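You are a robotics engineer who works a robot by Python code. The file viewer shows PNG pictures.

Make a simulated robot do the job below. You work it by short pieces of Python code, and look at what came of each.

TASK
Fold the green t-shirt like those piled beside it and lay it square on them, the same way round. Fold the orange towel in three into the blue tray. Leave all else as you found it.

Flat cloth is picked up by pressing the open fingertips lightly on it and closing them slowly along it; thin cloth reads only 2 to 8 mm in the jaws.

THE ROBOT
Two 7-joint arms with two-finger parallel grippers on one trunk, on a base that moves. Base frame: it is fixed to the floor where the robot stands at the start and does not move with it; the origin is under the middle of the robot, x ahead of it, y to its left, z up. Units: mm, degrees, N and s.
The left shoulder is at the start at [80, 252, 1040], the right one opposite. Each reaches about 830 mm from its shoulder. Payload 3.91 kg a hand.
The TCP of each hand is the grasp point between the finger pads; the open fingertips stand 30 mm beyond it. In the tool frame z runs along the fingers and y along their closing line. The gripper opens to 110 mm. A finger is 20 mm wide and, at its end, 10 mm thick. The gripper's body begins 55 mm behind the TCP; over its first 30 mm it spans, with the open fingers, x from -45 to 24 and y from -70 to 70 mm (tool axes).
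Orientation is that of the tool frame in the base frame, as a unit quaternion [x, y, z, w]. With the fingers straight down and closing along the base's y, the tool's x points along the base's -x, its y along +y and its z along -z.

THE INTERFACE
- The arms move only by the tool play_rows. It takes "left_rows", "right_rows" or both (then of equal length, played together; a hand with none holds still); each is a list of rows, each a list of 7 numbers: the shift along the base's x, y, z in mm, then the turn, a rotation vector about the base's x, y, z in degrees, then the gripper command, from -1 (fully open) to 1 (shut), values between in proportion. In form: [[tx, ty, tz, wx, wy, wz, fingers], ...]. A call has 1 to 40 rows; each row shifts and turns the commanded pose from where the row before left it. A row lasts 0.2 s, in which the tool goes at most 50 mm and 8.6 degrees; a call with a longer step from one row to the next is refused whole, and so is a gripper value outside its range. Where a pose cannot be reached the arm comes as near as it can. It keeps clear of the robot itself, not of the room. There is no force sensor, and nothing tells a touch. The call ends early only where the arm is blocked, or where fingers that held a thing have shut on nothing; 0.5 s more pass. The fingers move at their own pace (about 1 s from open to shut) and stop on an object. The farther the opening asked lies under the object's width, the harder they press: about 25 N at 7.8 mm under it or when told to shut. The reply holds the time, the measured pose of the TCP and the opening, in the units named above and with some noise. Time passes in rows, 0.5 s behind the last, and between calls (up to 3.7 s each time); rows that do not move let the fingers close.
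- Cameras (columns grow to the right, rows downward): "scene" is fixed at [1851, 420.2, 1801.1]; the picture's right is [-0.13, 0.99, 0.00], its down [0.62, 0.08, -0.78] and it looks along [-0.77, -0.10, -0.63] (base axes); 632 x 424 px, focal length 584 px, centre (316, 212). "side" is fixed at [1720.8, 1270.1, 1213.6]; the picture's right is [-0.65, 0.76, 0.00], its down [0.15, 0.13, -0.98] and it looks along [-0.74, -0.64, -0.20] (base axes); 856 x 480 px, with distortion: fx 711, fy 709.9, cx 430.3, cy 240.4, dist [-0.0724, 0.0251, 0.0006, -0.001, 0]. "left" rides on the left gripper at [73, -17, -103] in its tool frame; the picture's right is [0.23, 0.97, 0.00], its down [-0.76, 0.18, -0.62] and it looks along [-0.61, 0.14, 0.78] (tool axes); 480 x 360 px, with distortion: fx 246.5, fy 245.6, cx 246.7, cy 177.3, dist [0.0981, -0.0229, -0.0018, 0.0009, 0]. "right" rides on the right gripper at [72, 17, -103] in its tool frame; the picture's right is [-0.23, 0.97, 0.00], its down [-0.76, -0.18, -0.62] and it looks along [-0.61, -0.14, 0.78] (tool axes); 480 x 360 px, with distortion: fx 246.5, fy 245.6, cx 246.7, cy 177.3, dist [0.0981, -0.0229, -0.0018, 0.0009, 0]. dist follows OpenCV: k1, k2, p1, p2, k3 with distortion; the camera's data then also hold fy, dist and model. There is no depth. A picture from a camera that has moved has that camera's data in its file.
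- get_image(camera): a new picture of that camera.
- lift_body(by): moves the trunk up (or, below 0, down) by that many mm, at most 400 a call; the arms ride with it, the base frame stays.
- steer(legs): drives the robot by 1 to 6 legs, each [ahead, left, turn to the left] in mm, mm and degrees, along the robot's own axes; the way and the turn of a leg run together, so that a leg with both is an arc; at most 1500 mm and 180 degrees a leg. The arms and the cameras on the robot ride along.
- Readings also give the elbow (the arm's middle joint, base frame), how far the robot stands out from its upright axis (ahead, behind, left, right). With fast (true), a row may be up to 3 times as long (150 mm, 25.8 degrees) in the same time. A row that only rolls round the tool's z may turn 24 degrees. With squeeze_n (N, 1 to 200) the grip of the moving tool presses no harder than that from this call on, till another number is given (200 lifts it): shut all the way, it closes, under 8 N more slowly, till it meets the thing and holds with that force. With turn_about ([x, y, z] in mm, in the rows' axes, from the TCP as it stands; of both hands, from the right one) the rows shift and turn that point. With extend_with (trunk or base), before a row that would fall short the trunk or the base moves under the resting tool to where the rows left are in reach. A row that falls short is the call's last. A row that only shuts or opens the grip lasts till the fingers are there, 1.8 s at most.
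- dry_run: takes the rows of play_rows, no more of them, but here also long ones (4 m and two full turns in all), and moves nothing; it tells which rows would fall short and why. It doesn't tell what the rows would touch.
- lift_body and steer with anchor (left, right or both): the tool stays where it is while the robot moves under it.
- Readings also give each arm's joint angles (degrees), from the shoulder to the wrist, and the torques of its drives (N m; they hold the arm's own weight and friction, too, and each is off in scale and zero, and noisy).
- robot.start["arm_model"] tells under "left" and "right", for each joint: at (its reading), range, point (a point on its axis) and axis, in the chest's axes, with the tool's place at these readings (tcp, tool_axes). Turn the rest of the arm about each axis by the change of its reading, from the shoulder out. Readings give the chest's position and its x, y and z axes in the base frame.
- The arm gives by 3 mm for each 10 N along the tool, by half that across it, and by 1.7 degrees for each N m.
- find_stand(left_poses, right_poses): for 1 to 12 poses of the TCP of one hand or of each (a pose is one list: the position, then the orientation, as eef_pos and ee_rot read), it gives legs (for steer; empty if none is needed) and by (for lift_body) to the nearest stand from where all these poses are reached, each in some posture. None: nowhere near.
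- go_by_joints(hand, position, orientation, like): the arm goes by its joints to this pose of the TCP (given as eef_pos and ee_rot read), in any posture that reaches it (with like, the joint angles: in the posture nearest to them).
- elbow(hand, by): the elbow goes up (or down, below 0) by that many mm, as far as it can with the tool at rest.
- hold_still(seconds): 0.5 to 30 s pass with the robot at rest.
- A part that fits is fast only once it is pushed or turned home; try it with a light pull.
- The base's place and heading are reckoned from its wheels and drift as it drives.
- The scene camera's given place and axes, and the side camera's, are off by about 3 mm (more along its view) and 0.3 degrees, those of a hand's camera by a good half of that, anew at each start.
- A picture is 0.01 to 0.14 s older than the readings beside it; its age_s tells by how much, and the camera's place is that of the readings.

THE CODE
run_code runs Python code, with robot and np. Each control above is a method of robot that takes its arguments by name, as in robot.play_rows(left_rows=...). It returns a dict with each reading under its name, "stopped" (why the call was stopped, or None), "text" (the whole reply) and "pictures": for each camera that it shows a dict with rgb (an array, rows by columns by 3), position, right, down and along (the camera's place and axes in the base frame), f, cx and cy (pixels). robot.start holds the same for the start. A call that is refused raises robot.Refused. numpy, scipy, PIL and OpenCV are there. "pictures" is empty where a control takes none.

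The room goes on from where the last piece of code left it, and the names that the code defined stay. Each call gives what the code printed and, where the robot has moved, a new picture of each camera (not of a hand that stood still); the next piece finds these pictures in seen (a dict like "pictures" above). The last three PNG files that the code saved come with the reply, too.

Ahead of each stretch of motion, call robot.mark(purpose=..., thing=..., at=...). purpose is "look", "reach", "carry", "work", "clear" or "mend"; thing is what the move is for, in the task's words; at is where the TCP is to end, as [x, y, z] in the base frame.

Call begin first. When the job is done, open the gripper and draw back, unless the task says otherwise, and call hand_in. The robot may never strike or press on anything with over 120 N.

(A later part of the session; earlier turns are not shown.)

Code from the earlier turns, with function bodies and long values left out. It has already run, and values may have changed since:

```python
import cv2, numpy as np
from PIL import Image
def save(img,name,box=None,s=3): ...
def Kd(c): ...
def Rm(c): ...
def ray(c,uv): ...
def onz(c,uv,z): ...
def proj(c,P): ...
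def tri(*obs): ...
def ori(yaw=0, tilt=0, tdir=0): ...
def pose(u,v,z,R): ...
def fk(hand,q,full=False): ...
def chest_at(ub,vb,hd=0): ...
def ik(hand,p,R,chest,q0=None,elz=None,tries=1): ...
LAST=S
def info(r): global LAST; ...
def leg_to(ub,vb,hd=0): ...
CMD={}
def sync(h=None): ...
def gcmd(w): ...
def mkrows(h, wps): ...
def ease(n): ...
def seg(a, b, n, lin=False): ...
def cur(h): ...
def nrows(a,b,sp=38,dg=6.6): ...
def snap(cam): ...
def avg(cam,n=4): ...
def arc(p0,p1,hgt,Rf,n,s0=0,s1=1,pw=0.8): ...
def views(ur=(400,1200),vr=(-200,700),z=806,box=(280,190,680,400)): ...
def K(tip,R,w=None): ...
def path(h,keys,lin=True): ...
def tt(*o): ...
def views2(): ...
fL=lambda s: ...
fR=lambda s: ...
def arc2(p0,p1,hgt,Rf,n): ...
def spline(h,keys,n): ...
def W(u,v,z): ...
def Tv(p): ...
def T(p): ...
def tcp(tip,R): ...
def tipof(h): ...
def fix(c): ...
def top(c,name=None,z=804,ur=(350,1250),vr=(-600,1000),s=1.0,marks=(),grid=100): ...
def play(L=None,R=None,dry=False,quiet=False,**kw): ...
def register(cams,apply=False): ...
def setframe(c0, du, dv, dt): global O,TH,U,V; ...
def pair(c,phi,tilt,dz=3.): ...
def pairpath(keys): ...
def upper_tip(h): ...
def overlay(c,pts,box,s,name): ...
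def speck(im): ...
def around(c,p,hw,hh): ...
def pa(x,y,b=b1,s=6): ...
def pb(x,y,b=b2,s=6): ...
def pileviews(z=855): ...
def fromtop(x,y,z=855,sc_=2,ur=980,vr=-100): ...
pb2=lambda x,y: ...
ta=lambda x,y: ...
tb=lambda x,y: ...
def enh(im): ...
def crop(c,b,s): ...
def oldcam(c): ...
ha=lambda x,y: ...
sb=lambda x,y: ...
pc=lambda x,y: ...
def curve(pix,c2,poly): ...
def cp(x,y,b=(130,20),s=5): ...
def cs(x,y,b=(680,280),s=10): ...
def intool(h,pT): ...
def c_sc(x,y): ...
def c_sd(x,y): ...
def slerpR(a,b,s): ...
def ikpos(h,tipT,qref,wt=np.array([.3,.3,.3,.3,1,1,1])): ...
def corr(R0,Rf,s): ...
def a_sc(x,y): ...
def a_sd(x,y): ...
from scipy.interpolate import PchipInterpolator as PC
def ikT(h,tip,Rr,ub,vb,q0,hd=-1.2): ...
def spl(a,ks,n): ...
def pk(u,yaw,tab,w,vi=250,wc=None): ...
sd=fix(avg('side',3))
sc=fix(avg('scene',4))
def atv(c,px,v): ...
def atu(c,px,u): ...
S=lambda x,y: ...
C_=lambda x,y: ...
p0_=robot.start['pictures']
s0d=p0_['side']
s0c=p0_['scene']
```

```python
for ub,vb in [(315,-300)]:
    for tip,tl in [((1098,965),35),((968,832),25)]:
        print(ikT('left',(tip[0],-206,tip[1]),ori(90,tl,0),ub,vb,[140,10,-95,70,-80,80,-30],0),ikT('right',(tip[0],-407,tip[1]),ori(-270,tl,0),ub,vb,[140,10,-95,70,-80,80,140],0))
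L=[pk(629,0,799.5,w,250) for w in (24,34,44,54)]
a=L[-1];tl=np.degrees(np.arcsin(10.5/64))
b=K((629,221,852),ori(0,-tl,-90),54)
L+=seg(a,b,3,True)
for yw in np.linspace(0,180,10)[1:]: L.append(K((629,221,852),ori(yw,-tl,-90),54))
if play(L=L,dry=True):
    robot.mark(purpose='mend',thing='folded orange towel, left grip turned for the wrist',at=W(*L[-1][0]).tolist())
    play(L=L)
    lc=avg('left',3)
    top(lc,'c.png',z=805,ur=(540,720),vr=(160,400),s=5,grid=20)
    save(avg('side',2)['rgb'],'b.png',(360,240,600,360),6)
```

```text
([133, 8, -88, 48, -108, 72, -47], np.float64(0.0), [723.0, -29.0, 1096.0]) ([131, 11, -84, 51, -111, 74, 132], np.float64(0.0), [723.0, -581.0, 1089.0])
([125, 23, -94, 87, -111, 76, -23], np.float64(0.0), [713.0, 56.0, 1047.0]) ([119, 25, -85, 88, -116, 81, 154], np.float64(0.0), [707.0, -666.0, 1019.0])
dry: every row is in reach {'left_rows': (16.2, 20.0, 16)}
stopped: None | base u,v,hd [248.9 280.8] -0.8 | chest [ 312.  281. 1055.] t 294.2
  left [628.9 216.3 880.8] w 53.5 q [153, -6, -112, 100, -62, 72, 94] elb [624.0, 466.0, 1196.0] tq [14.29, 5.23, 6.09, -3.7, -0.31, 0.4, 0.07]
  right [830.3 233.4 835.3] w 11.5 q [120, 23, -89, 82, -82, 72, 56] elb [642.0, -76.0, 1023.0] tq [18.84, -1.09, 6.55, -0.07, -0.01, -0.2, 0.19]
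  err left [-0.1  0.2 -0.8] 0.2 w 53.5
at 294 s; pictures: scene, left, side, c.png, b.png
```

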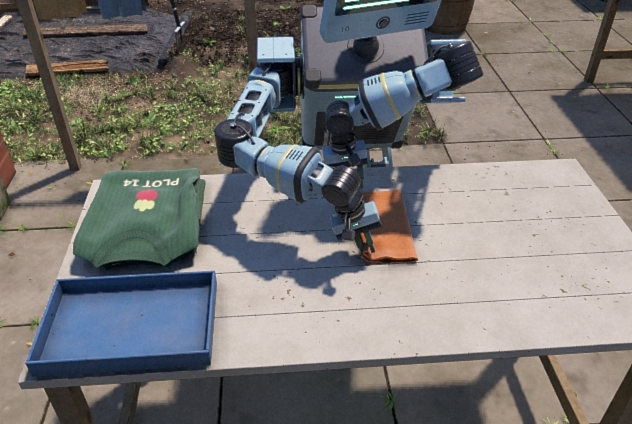

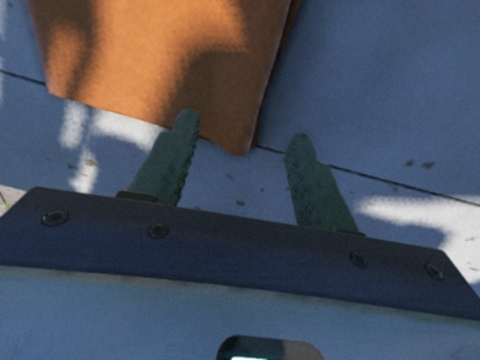

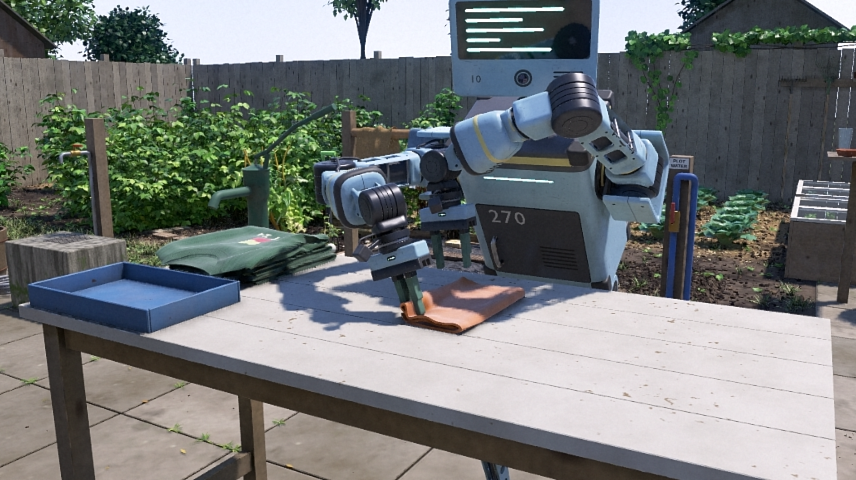

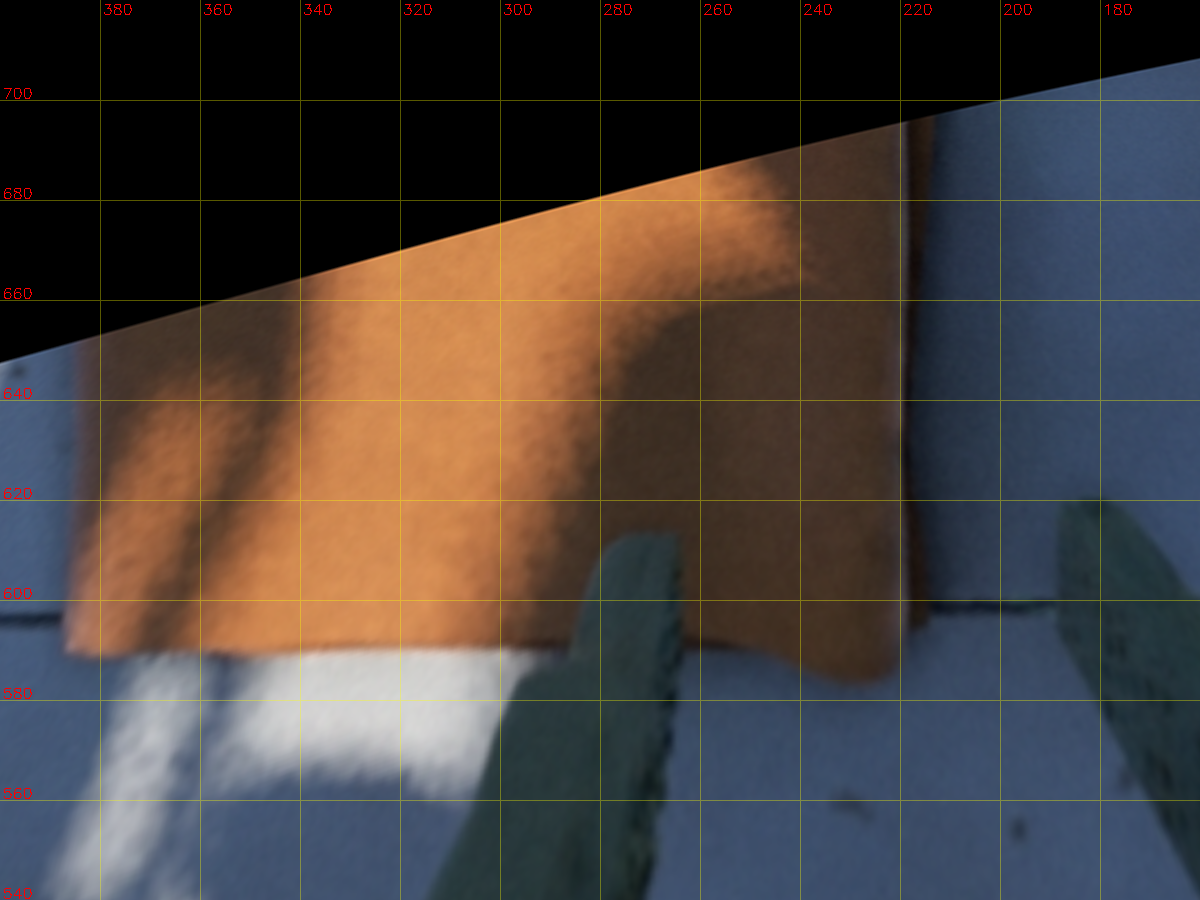

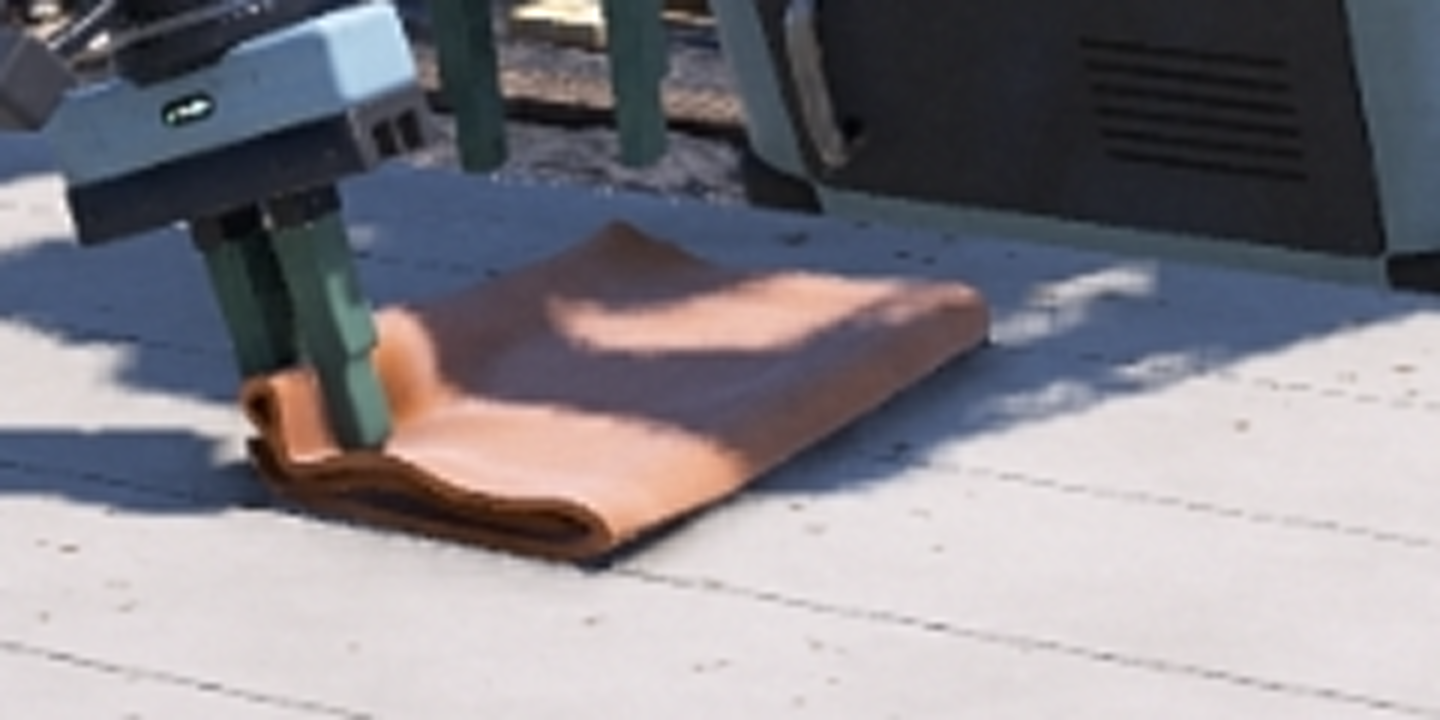

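```python
L=path('left',[(pk(631,180,796.6,54,260),6)],False)
for w in np.linspace(54,16,10)[1:]: L.append(pk(631,180,796.2,w,260))
for wc in (8,0,0): L.append(pk(631,180,796.2,15,260,wc))
if play(L=L,dry=True):
    robot.mark(purpose='reach',thing='folded orange towel',at=W(*L[-1][0]).tolist())
    play(L=L)
    lc=avg('left',3);rc=avg('right',3)
    Image.fromarray(np.hstack([crop(lc,(130,20,370,230),4),crop(rc,(130,20,370,230),4)])).save('c.png')
    save(avg('side',2)['rgb'],'b.png',(360,240,600,360),6)
```

```text
dry: every row is in reach {'left_rows': (10.8, 2.3, 18)}
stopped: None | base u,v,hd [248.9 280.8] -0.8 | chest [ 312.  281. 1054.] t 299.2
  left [630.4 242.2 832.1] w 11.8 q [138, -6, -108, 98, -75, 89, 100] elb [653.0, 467.0, 1115.0] tq [13.43, 3.35, 5.1, -1.6, -0.46, 0.29, 0.1]
  right [830.1 233.4 835.5] w 11.5 q [120, 23, -89, 82, -82, 72, 56] elb [642.0, -77.0, 1023.0] tq [18.78, -1.32, 6.11, -0.42, 0.03, -0.2, 0.15]
  err left [-0.6 -0.4  1.8] 0.2 w 11.8
at 299 s; pictures: scene, left, side, c.png, b.png
```

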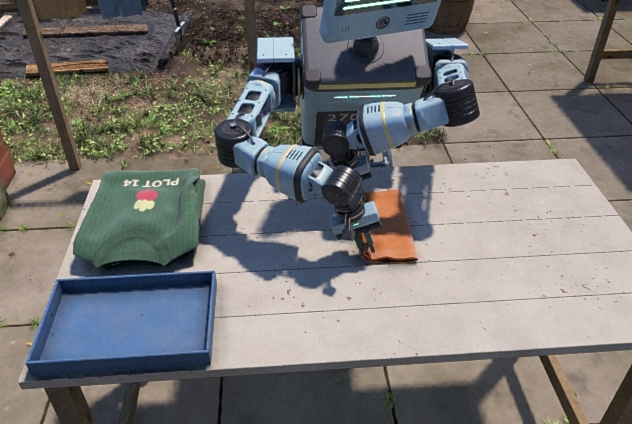

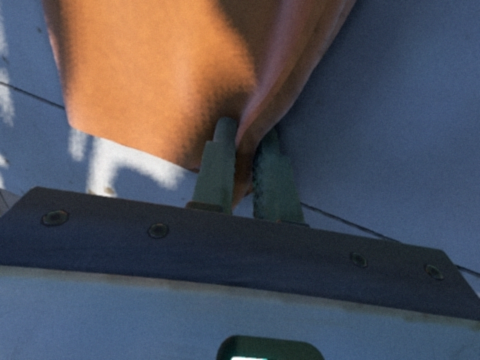

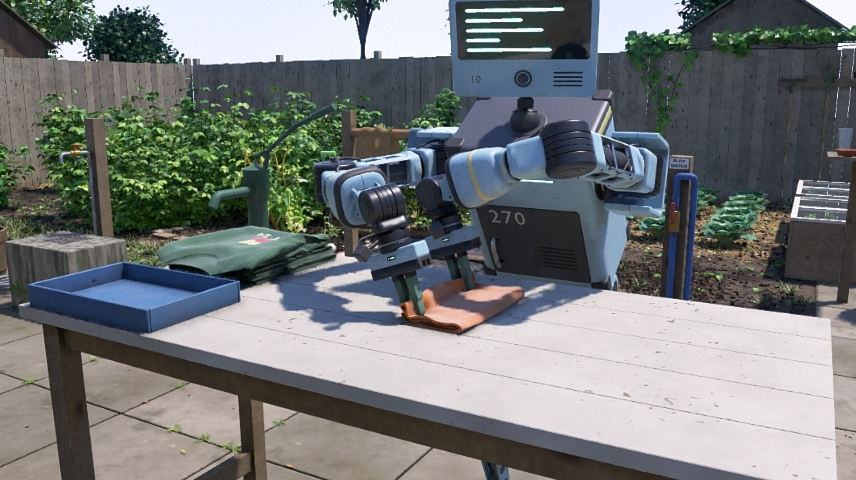

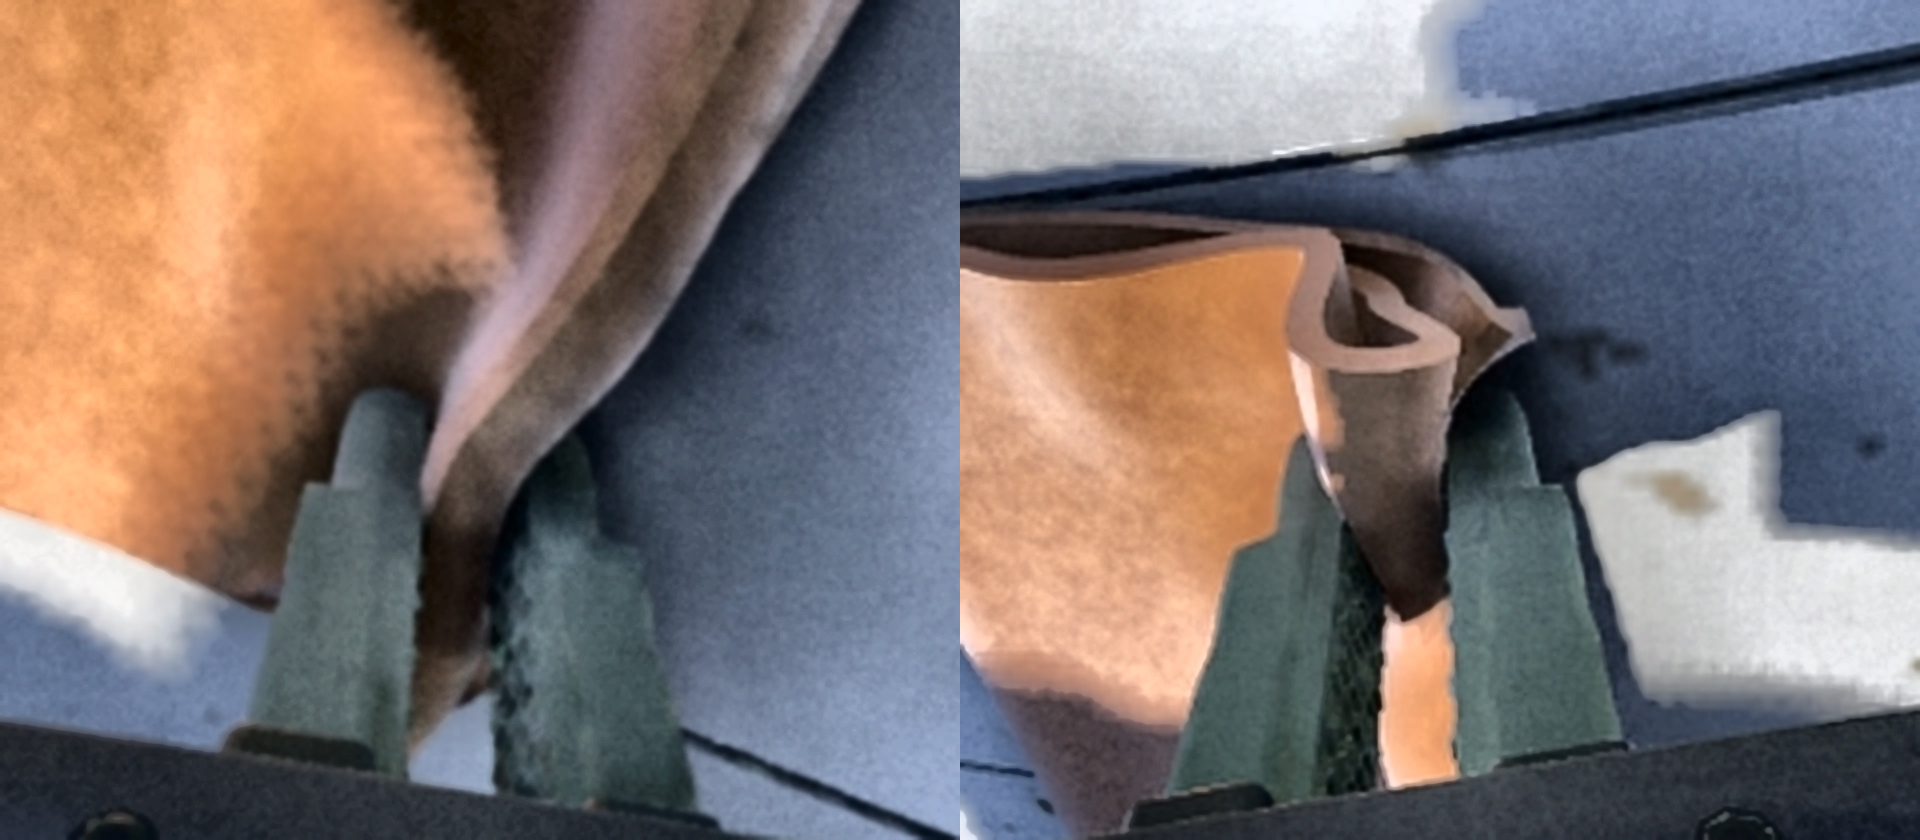

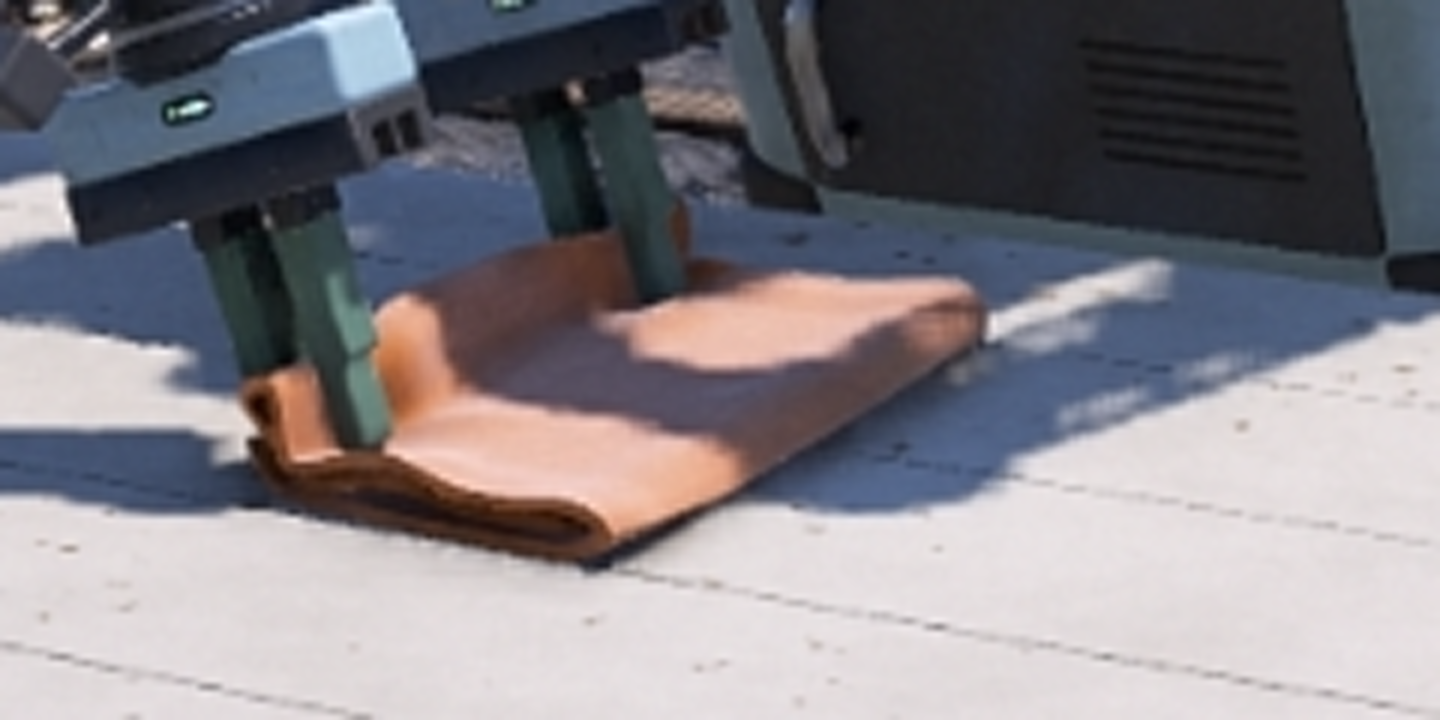

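```python
tl_,tr_=tipof('left'),tipof('right');print(tl_,tr_)
HWp=np.linalg.norm((tr_-tl_)[:2])/2;c0=(tl_+tr_)/2;ph0=np.degrees(np.arctan2(*(tr_-tl_)[1::-1]));dz0=tr_[2]-tl_[2]
def pr(c,ph,tilt,yo=0,w=0):
    e=np.array([np.cos(np.radians(ph)),np.sin(np.radians(ph)),0]);Rr=ori(-180+ph+yo,tilt,90+ph+yo)
    return K(np.array(c)-HWp*e-[0,0,dz0/2],Rr,w),K(np.array(c)+HWp*e+[0,0,dz0/2],Rr,w)
tab=np.array([[0,*c0,ph0,20,-ph0],[0.16,732,268,868,ph0,16,-ph0],[0.34,752,292,945,-8,14,2],[0.67,870,290,995,-50,24,0],[1,1018,278,1015,-90,35,0]])
f=PC(tab[:,0],tab[:,1:]);L=[];R=[]
for s in ease(28):
    x=f(s);l,r=pr(x[:3],x[3],x[4],x[5]);L.append(l);R.append(r)
if play(L=L,R=R,dry=True):
    robot.mark(purpose='carry',thing='folded orange towel to the blue tray',at=W(1062,-207,1040).tolist())
    play(L=L,R=R)
    save(avg('side',2)['rgb'],'b.png',(250,130,600,380),4)
```

```text
[631.         252.95230534 802.13484893] [830.         241.95230534 805.63484893]
dry: every row is in reach {'left_rows': (26.4, 7.4, 28), 'right_rows': (20.2, 7.4, 28)}
stopped: None | base u,v,hd [248.9 280.8] -0.8 | chest [ 313.  281. 1054.] t 305.8
  left [1001.3  378.8 1037.3] w 8.7 q [140, 12, -95, 54, -100, 73, -45] elb [652.0, 566.0, 1138.0] tq [21.03, 2.09, 6.01, -1.45, -0.76, -0.34, 0.02]
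  right [1000.6  180.4 1041.4] w 9.5 q [141, 8, -96, 50, -98, 72, 133] elb [644.0, 4.0, 1142.0] tq [22.5, 0.07, 5.73, -1.88, -0.59, -0.6, 0.32]
  err left [ 0.5  1.1 -0.5] 0.1 w 8.7
  err right [-0.2  2.   0.1] 0.2 w 9.5
at 306 s; pictures: scene, right, left, side, b.png
```

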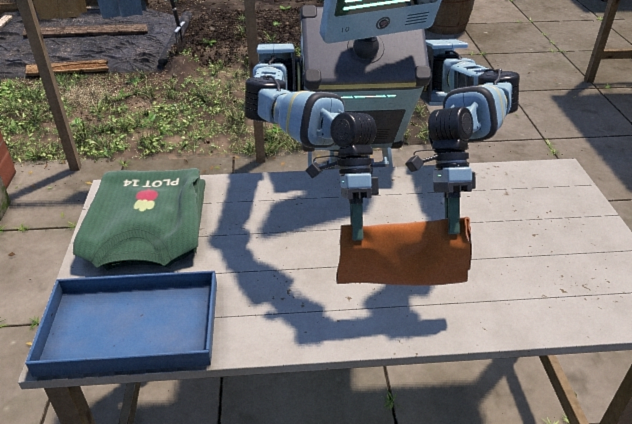

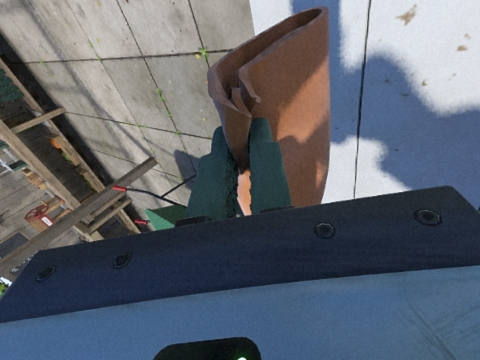

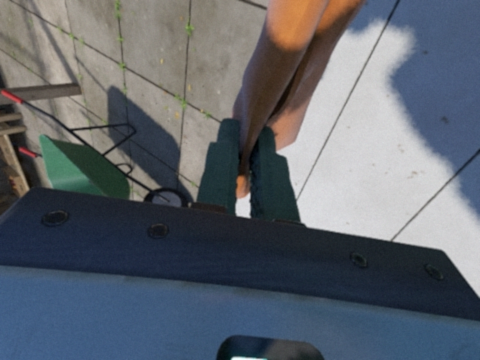

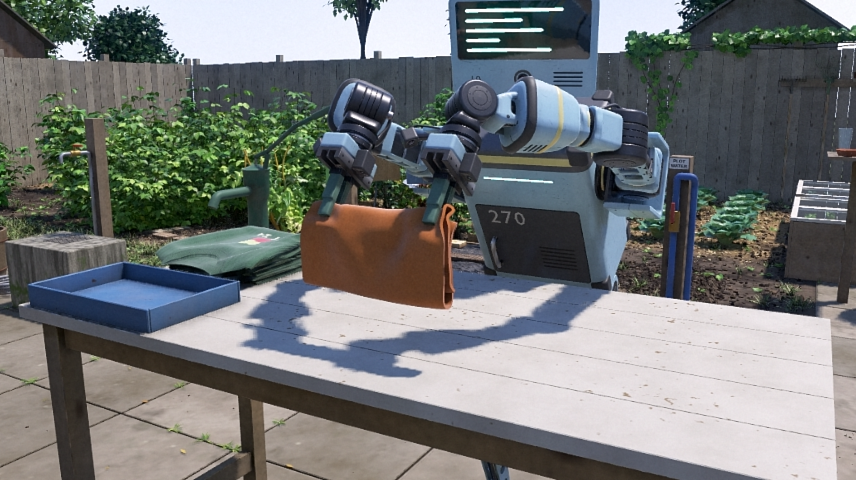

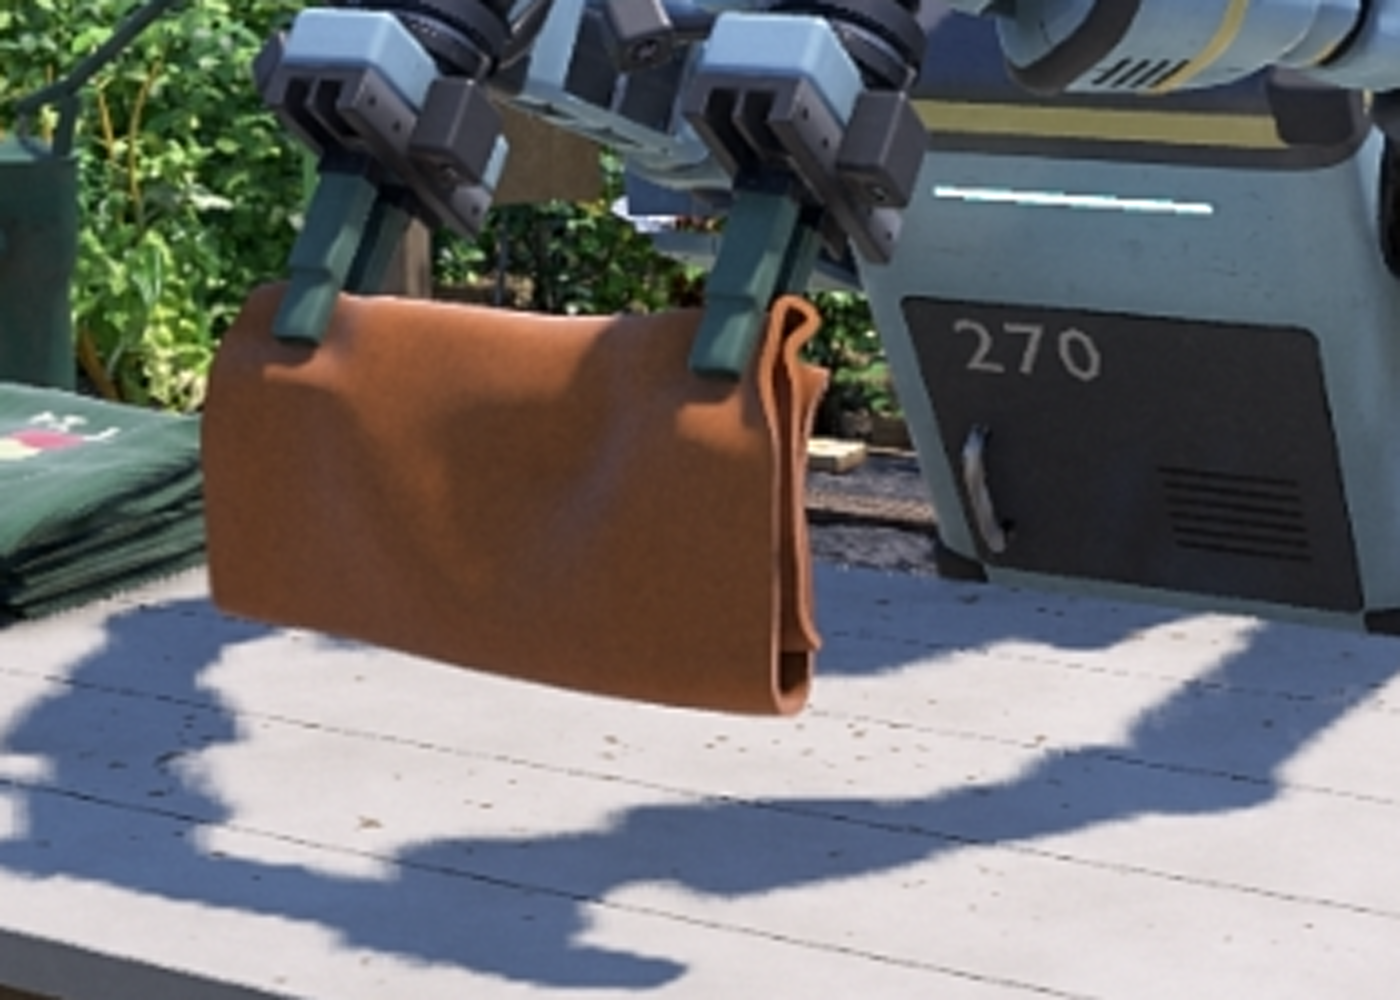

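```python
sd=fix(avg('side',2));sc=fix(avg('scene',2))
b1=tt((sd,(447,308)),(sc,(467,282)));b2=tt((sd,(303,282)),(sc,(337,283)));print(b1,b2)
if min(b1[0][2],b2[0][2])>860:
    r=robot.steer(legs=[leg_to(312,-303,-0.8)]);info(r);sync()
    print(tipof('left'),tipof('right'))
    sd=fix(avg('side',3));sc=fix(avg('scene',3));lc=avg('left',2);rc=avg('right',2)
    Image.fromarray(crop(sd,(0,140,300,350),5)).save('a.png')
    Image.fromarray(crop(sc,(0,190,250,400),6)).save('b.png')
    A=top(rc,None,z=846,ur=(850,1180),vr=(-540,-80),s=2,grid=20);B=top(lc,None,z=846,ur=(850,1180),vr=(-540,-80),s=2,grid=20)
    Image.fromarray(np.hstack([B,A])).save('c.png')
```

```text
(array([1042.6,  422. ,  905.4]), [[-0.4, 0.5], [0.2, -0.4]]) (array([1028.6,  143.6,  908.4]), [[0.7, -0.6], [-0.3, 0.6]])
stopped: stopped in leg 1: the robot was blocked (the scanner: something stands in the base's way); the commanded pose is now the measured one | base u,v,hd [ 309.  -252.7] -0.2 | chest [ 374. -259. 1054.] t 315.9
  left [1060.7 -150.9 1036.9] w 8.7 q [140, 12, -95, 54, -100, 73, -45] elb [709.0, 30.0, 1138.0] tq [21.36, 1.27, 5.93, -1.74, -0.74, -0.35, 0.01]
  right [1062.9 -350.  1041.1] w 9.5 q [141, 8, -96, 50, -98, 72, 133] elb [709.0, -531.0, 1142.0] tq [23.4, -0.2, 6.06, -1.77, -0.54, -0.45, 0.36]
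[1077.90151915 -150.70073273 1012.33387547] [1080.19324896 -349.73914291 1016.57993291]
at 316 s; pictures: scene, right, left, side, a.png, b.png, c.png
```

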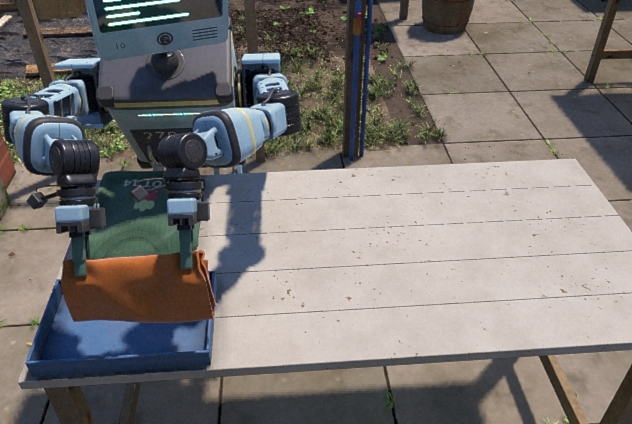

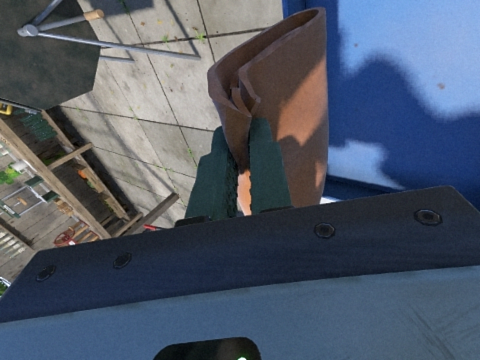

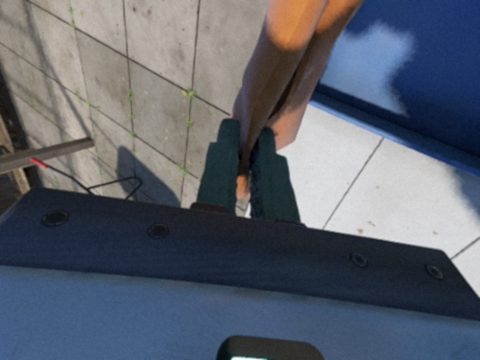

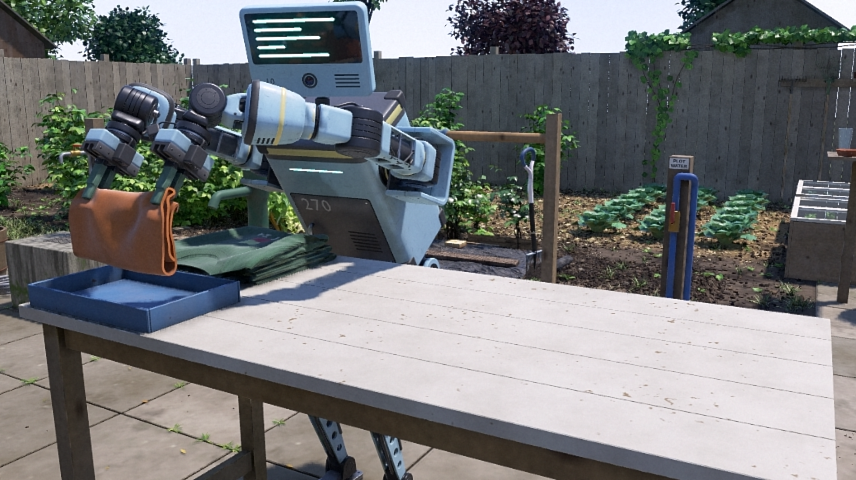

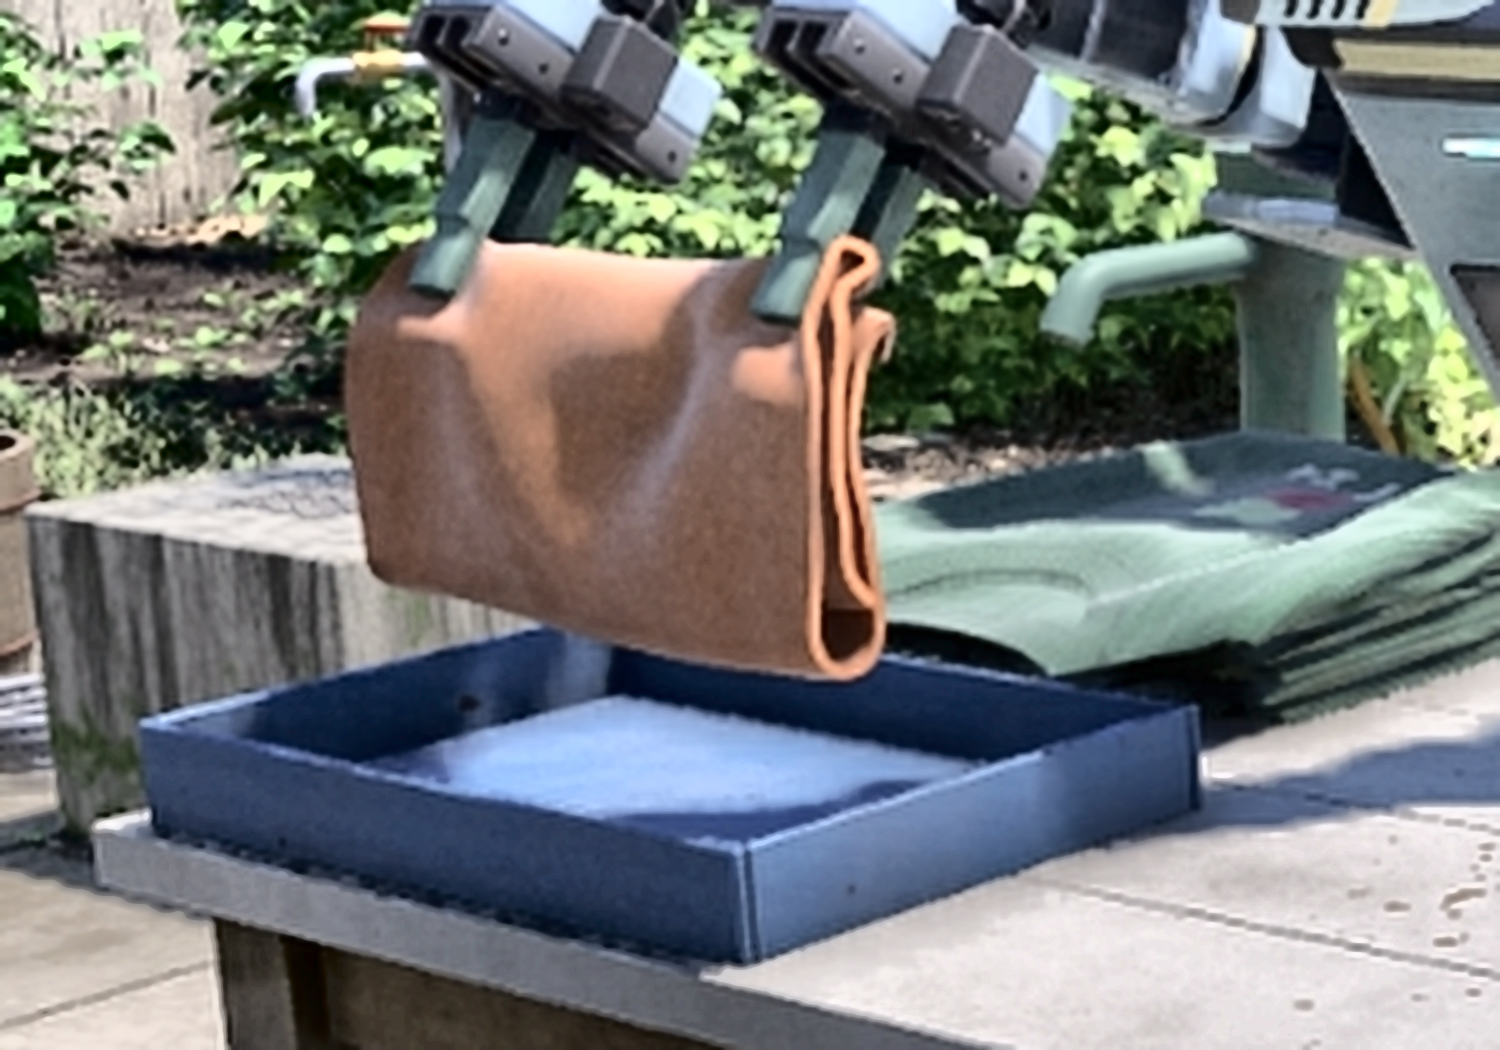

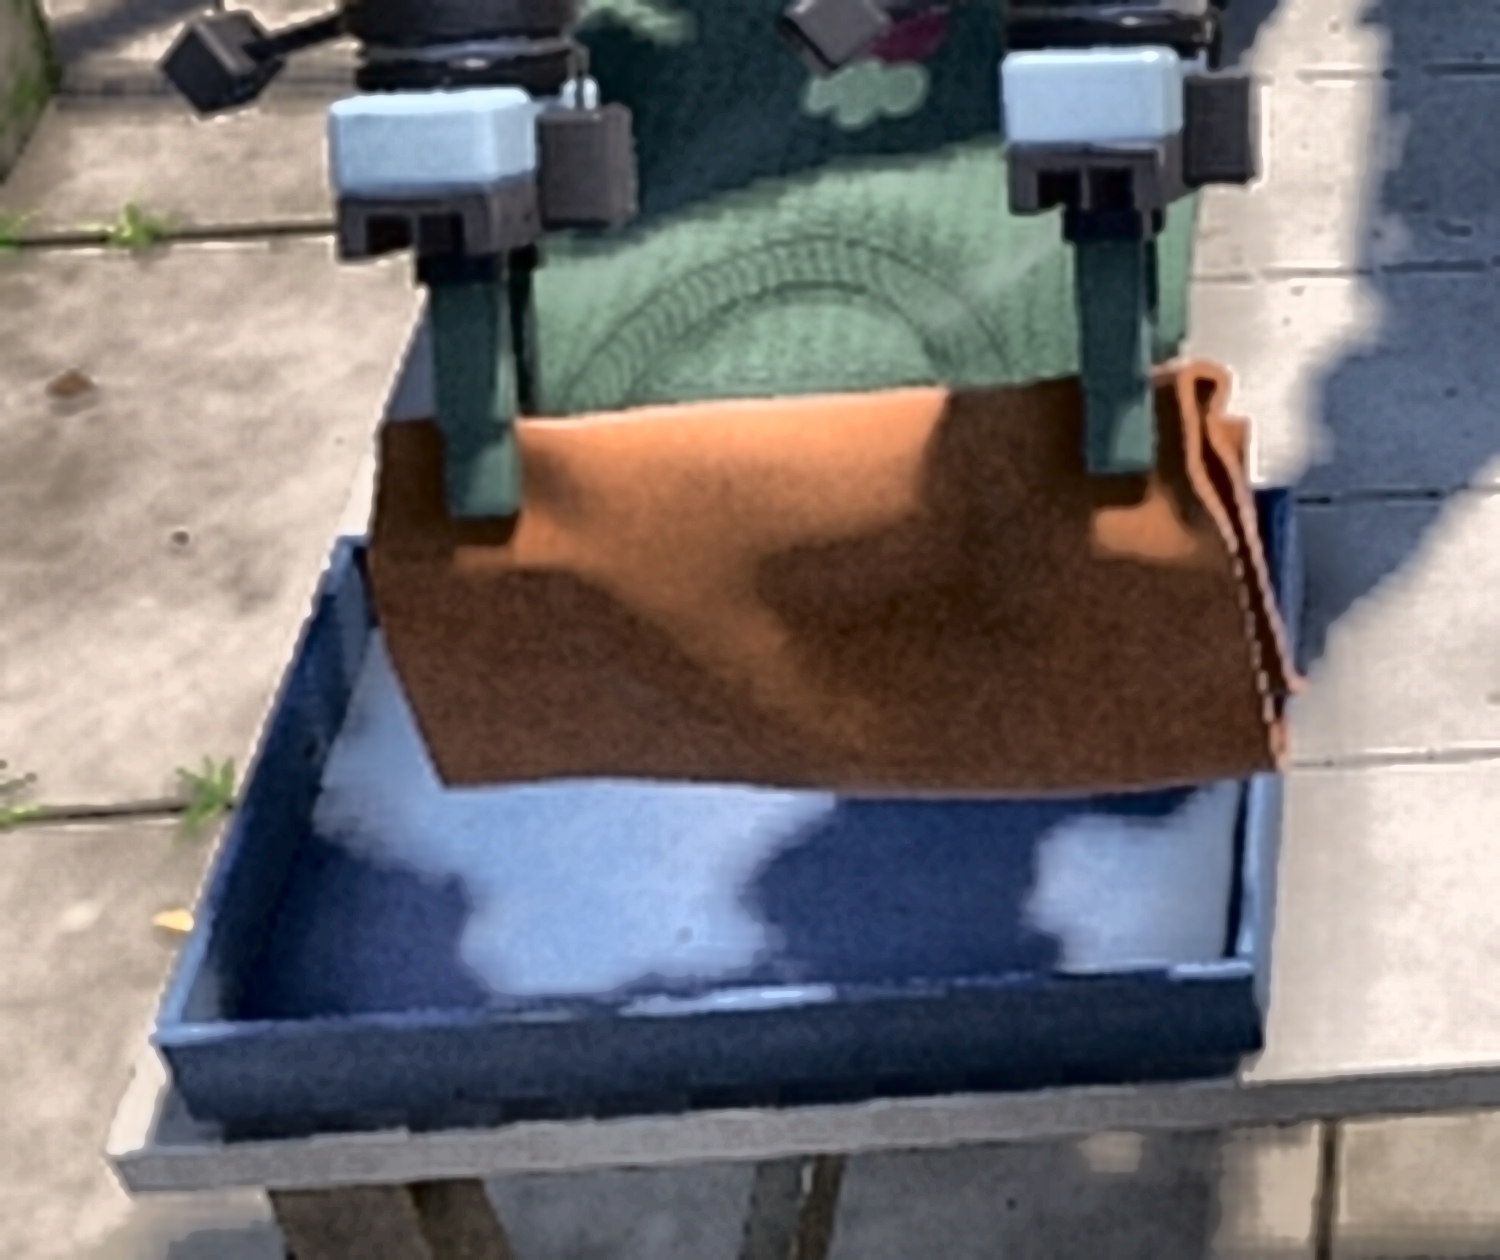

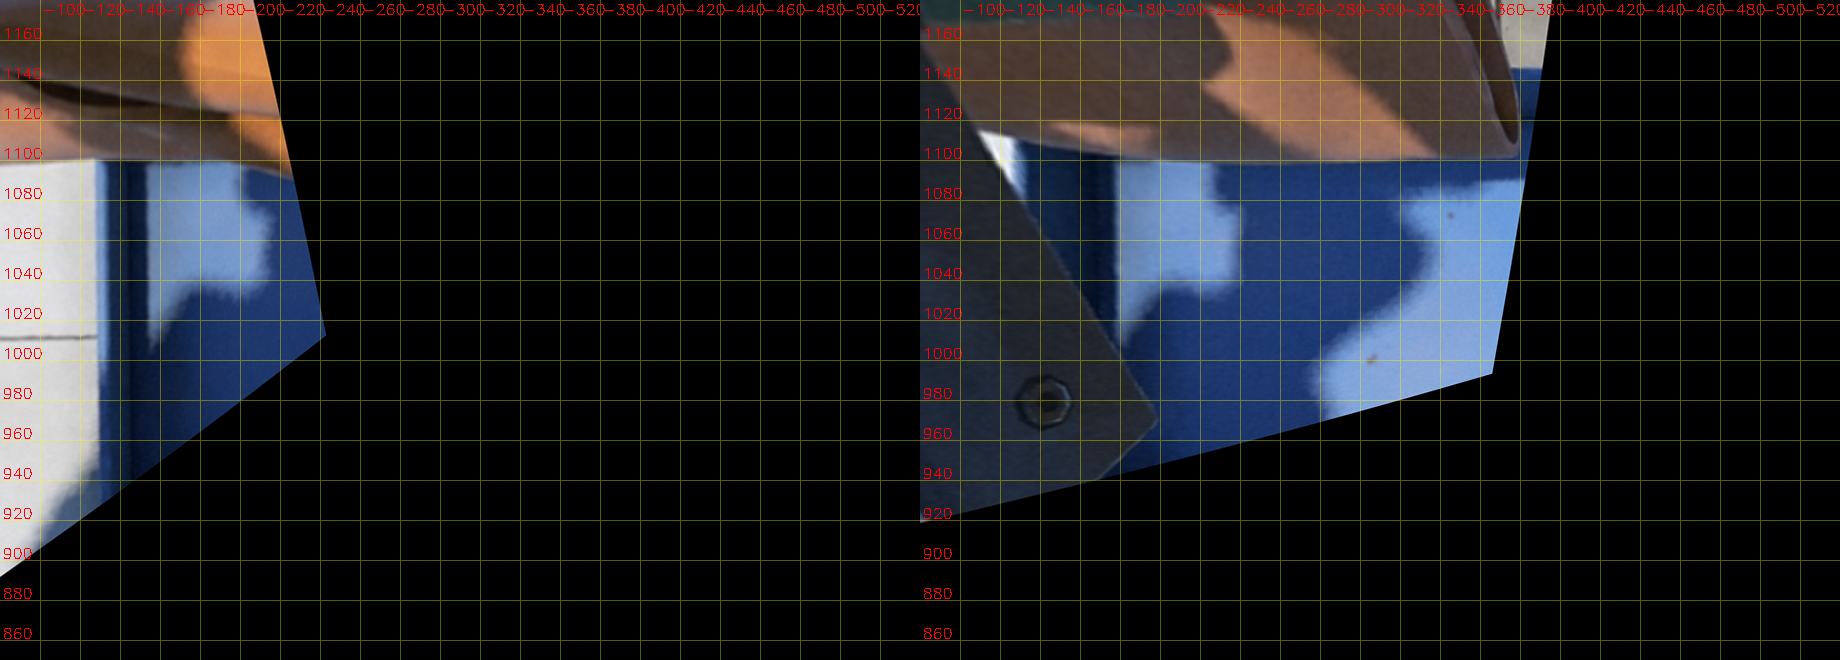

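```python
SD=lambda x,y:(x/5-.5,140+y/5-.5)
SC=lambda x,y:(x/6-.5,190+y/6-.5)
for nm,a,b in [('bot+v',(845,680),(1280,768)),('bot-v',(385,583),(445,785)),('Ltip upper outer',(775,318),(1118,473)),('Rtip upper outer',(428,293),(483,517)),('top+v',(848,238),(1205,362)),('tray far +v',(745,845),(1255,972)),('tray far -v',(140,722),(155,1040)),('tray near +v',(1198,705),(1292,490))]:
    print(nm,tt((sd,SD(*a)),(sc,SC(*b))))
for h in ('left','right'):
    Rr=CMD[h][1];y=Rr.apply([0,1,0]);y=y if y[2]>0 else -y
    print(h,T(CMD[h][0]+Rr.apply([0,0,30])+y*14).round(1))
```

```text
bot+v (array([1093. , -113.5,  900.6]), [[-0.5, 0.4], [0.2, -0.5]])
bot-v (array([1083.8, -388.7,  905.4]), [[0.2, -0.1], [-0.1, 0.2]])
Ltip upper outer (array([1080. , -151. , 1027.8]), [[-0.2, 0.2], [0.1, -0.3]])
Rtip upper outer (array([1081.3, -347.3, 1024.8]), [[0.1, -0.0], [-0.1, 0.1]])
top+v (array([1067.2, -121.9, 1058.5]), [[0.7, -0.6], [-0.4, 0.8]])
tray far +v (array([1134. , -125. ,  847.4]), [[-0.9, 0.8], [0.4, -1.0]])
tray far -v (array([1134.9, -484.7,  847.3]), [[0.2, -0.1], [-0.2, 0.3]])
tray near +v (array([ 905.2, -125.1,  846.9]), [[-0.3, 0.3], [0.2, -0.4]])
left [1089.4 -150.5 1020.4]
right [1091.6 -349.6 1024.6]
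at 316 s; pictures: none, as the robot has not moved
```

```python
tl_,tr_=tipof('left'),tipof('right');c1=(tl_+tr_)/2;ph1=np.degrees(np.arctan2(*(tr_-tl_)[1::-1]));print(c1,ph1)
dz0=6.0
tab=np.array([[0,*c1,ph1,35],[0.22,1086,-298,980,-90,37],[0.42,1091,-306,925,-90,38],[0.58,1062,-306,905,-90,37],[0.78,1015,-306,868,-90,32],[1,984,-306,821,-90,25]])
f=PC(tab[:,0],tab[:,1:]);L=[];R=[]
for s in ease(24):
    x=f(s);l,r=pr(x[:3],x[3],x[4]);L.append(l);R.append(r)
if play(L=L,R=R,dry=True):
    robot.mark(purpose='carry',thing='folded orange towel into the blue tray',at=W(*L[-1][0]).tolist())
    play(L=L,R=R)
    sd=fix(avg('side',3));sc=fix(avg('scene',3));lc=avg('left',2);rc=avg('right',2)
    Image.fromarray(crop(sd,(0,160,300,350),5)).save('a.png')
    top(sc,'b.png',z=820,ur=(800,1180),vr=(-540,-80),s=2.6,grid=20)
    A=top(rc,None,z=815,ur=(880,1160),vr=(-500,-300),s=3.5,grid=20);B=top(lc,None,z=815,ur=(880,1160),vr=(-300,-100),s=3.5,grid=20)
    Image.fromarray(np.hstack([B,A])).save('c.png')
```

```text
[1079.04738406 -250.21993782 1014.45690419] -89.34032509812313
dry: every row is in reach {'left_rows': (16.0, 1.4, 24), 'right_rows': (16.0, 1.4, 24)}
stopped: None | base u,v,hd [ 309.  -252.7] -0.2 | chest [ 374. -259. 1055.] t 321.8
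  left [ 970.7 -207.4  845.5] w 8.7 q [127, 14, -101, 77, -107, 70, -22] elb [721.0, 47.0, 1062.0] tq [20.15, 0.68, 7.35, -1.07, -0.42, -0.01, 0.05]
  right [ 971.  -406.5  851.5] w 9.0 q [130, 28, -104, 85, -105, 67, 152] elb [697.0, -640.0, 1076.0] tq [21.21, 0.07, 7.65, -0.76, -0.37, -0.14, 0.18]
  err left [-0.6 -1.1  0.3] 0.2 w 8.7
  err right [-0.3 -0.9  0.3] 0.2 w 9.0
at 322 s; pictures: scene, right, left, side, a.png, b.png, c.png
```

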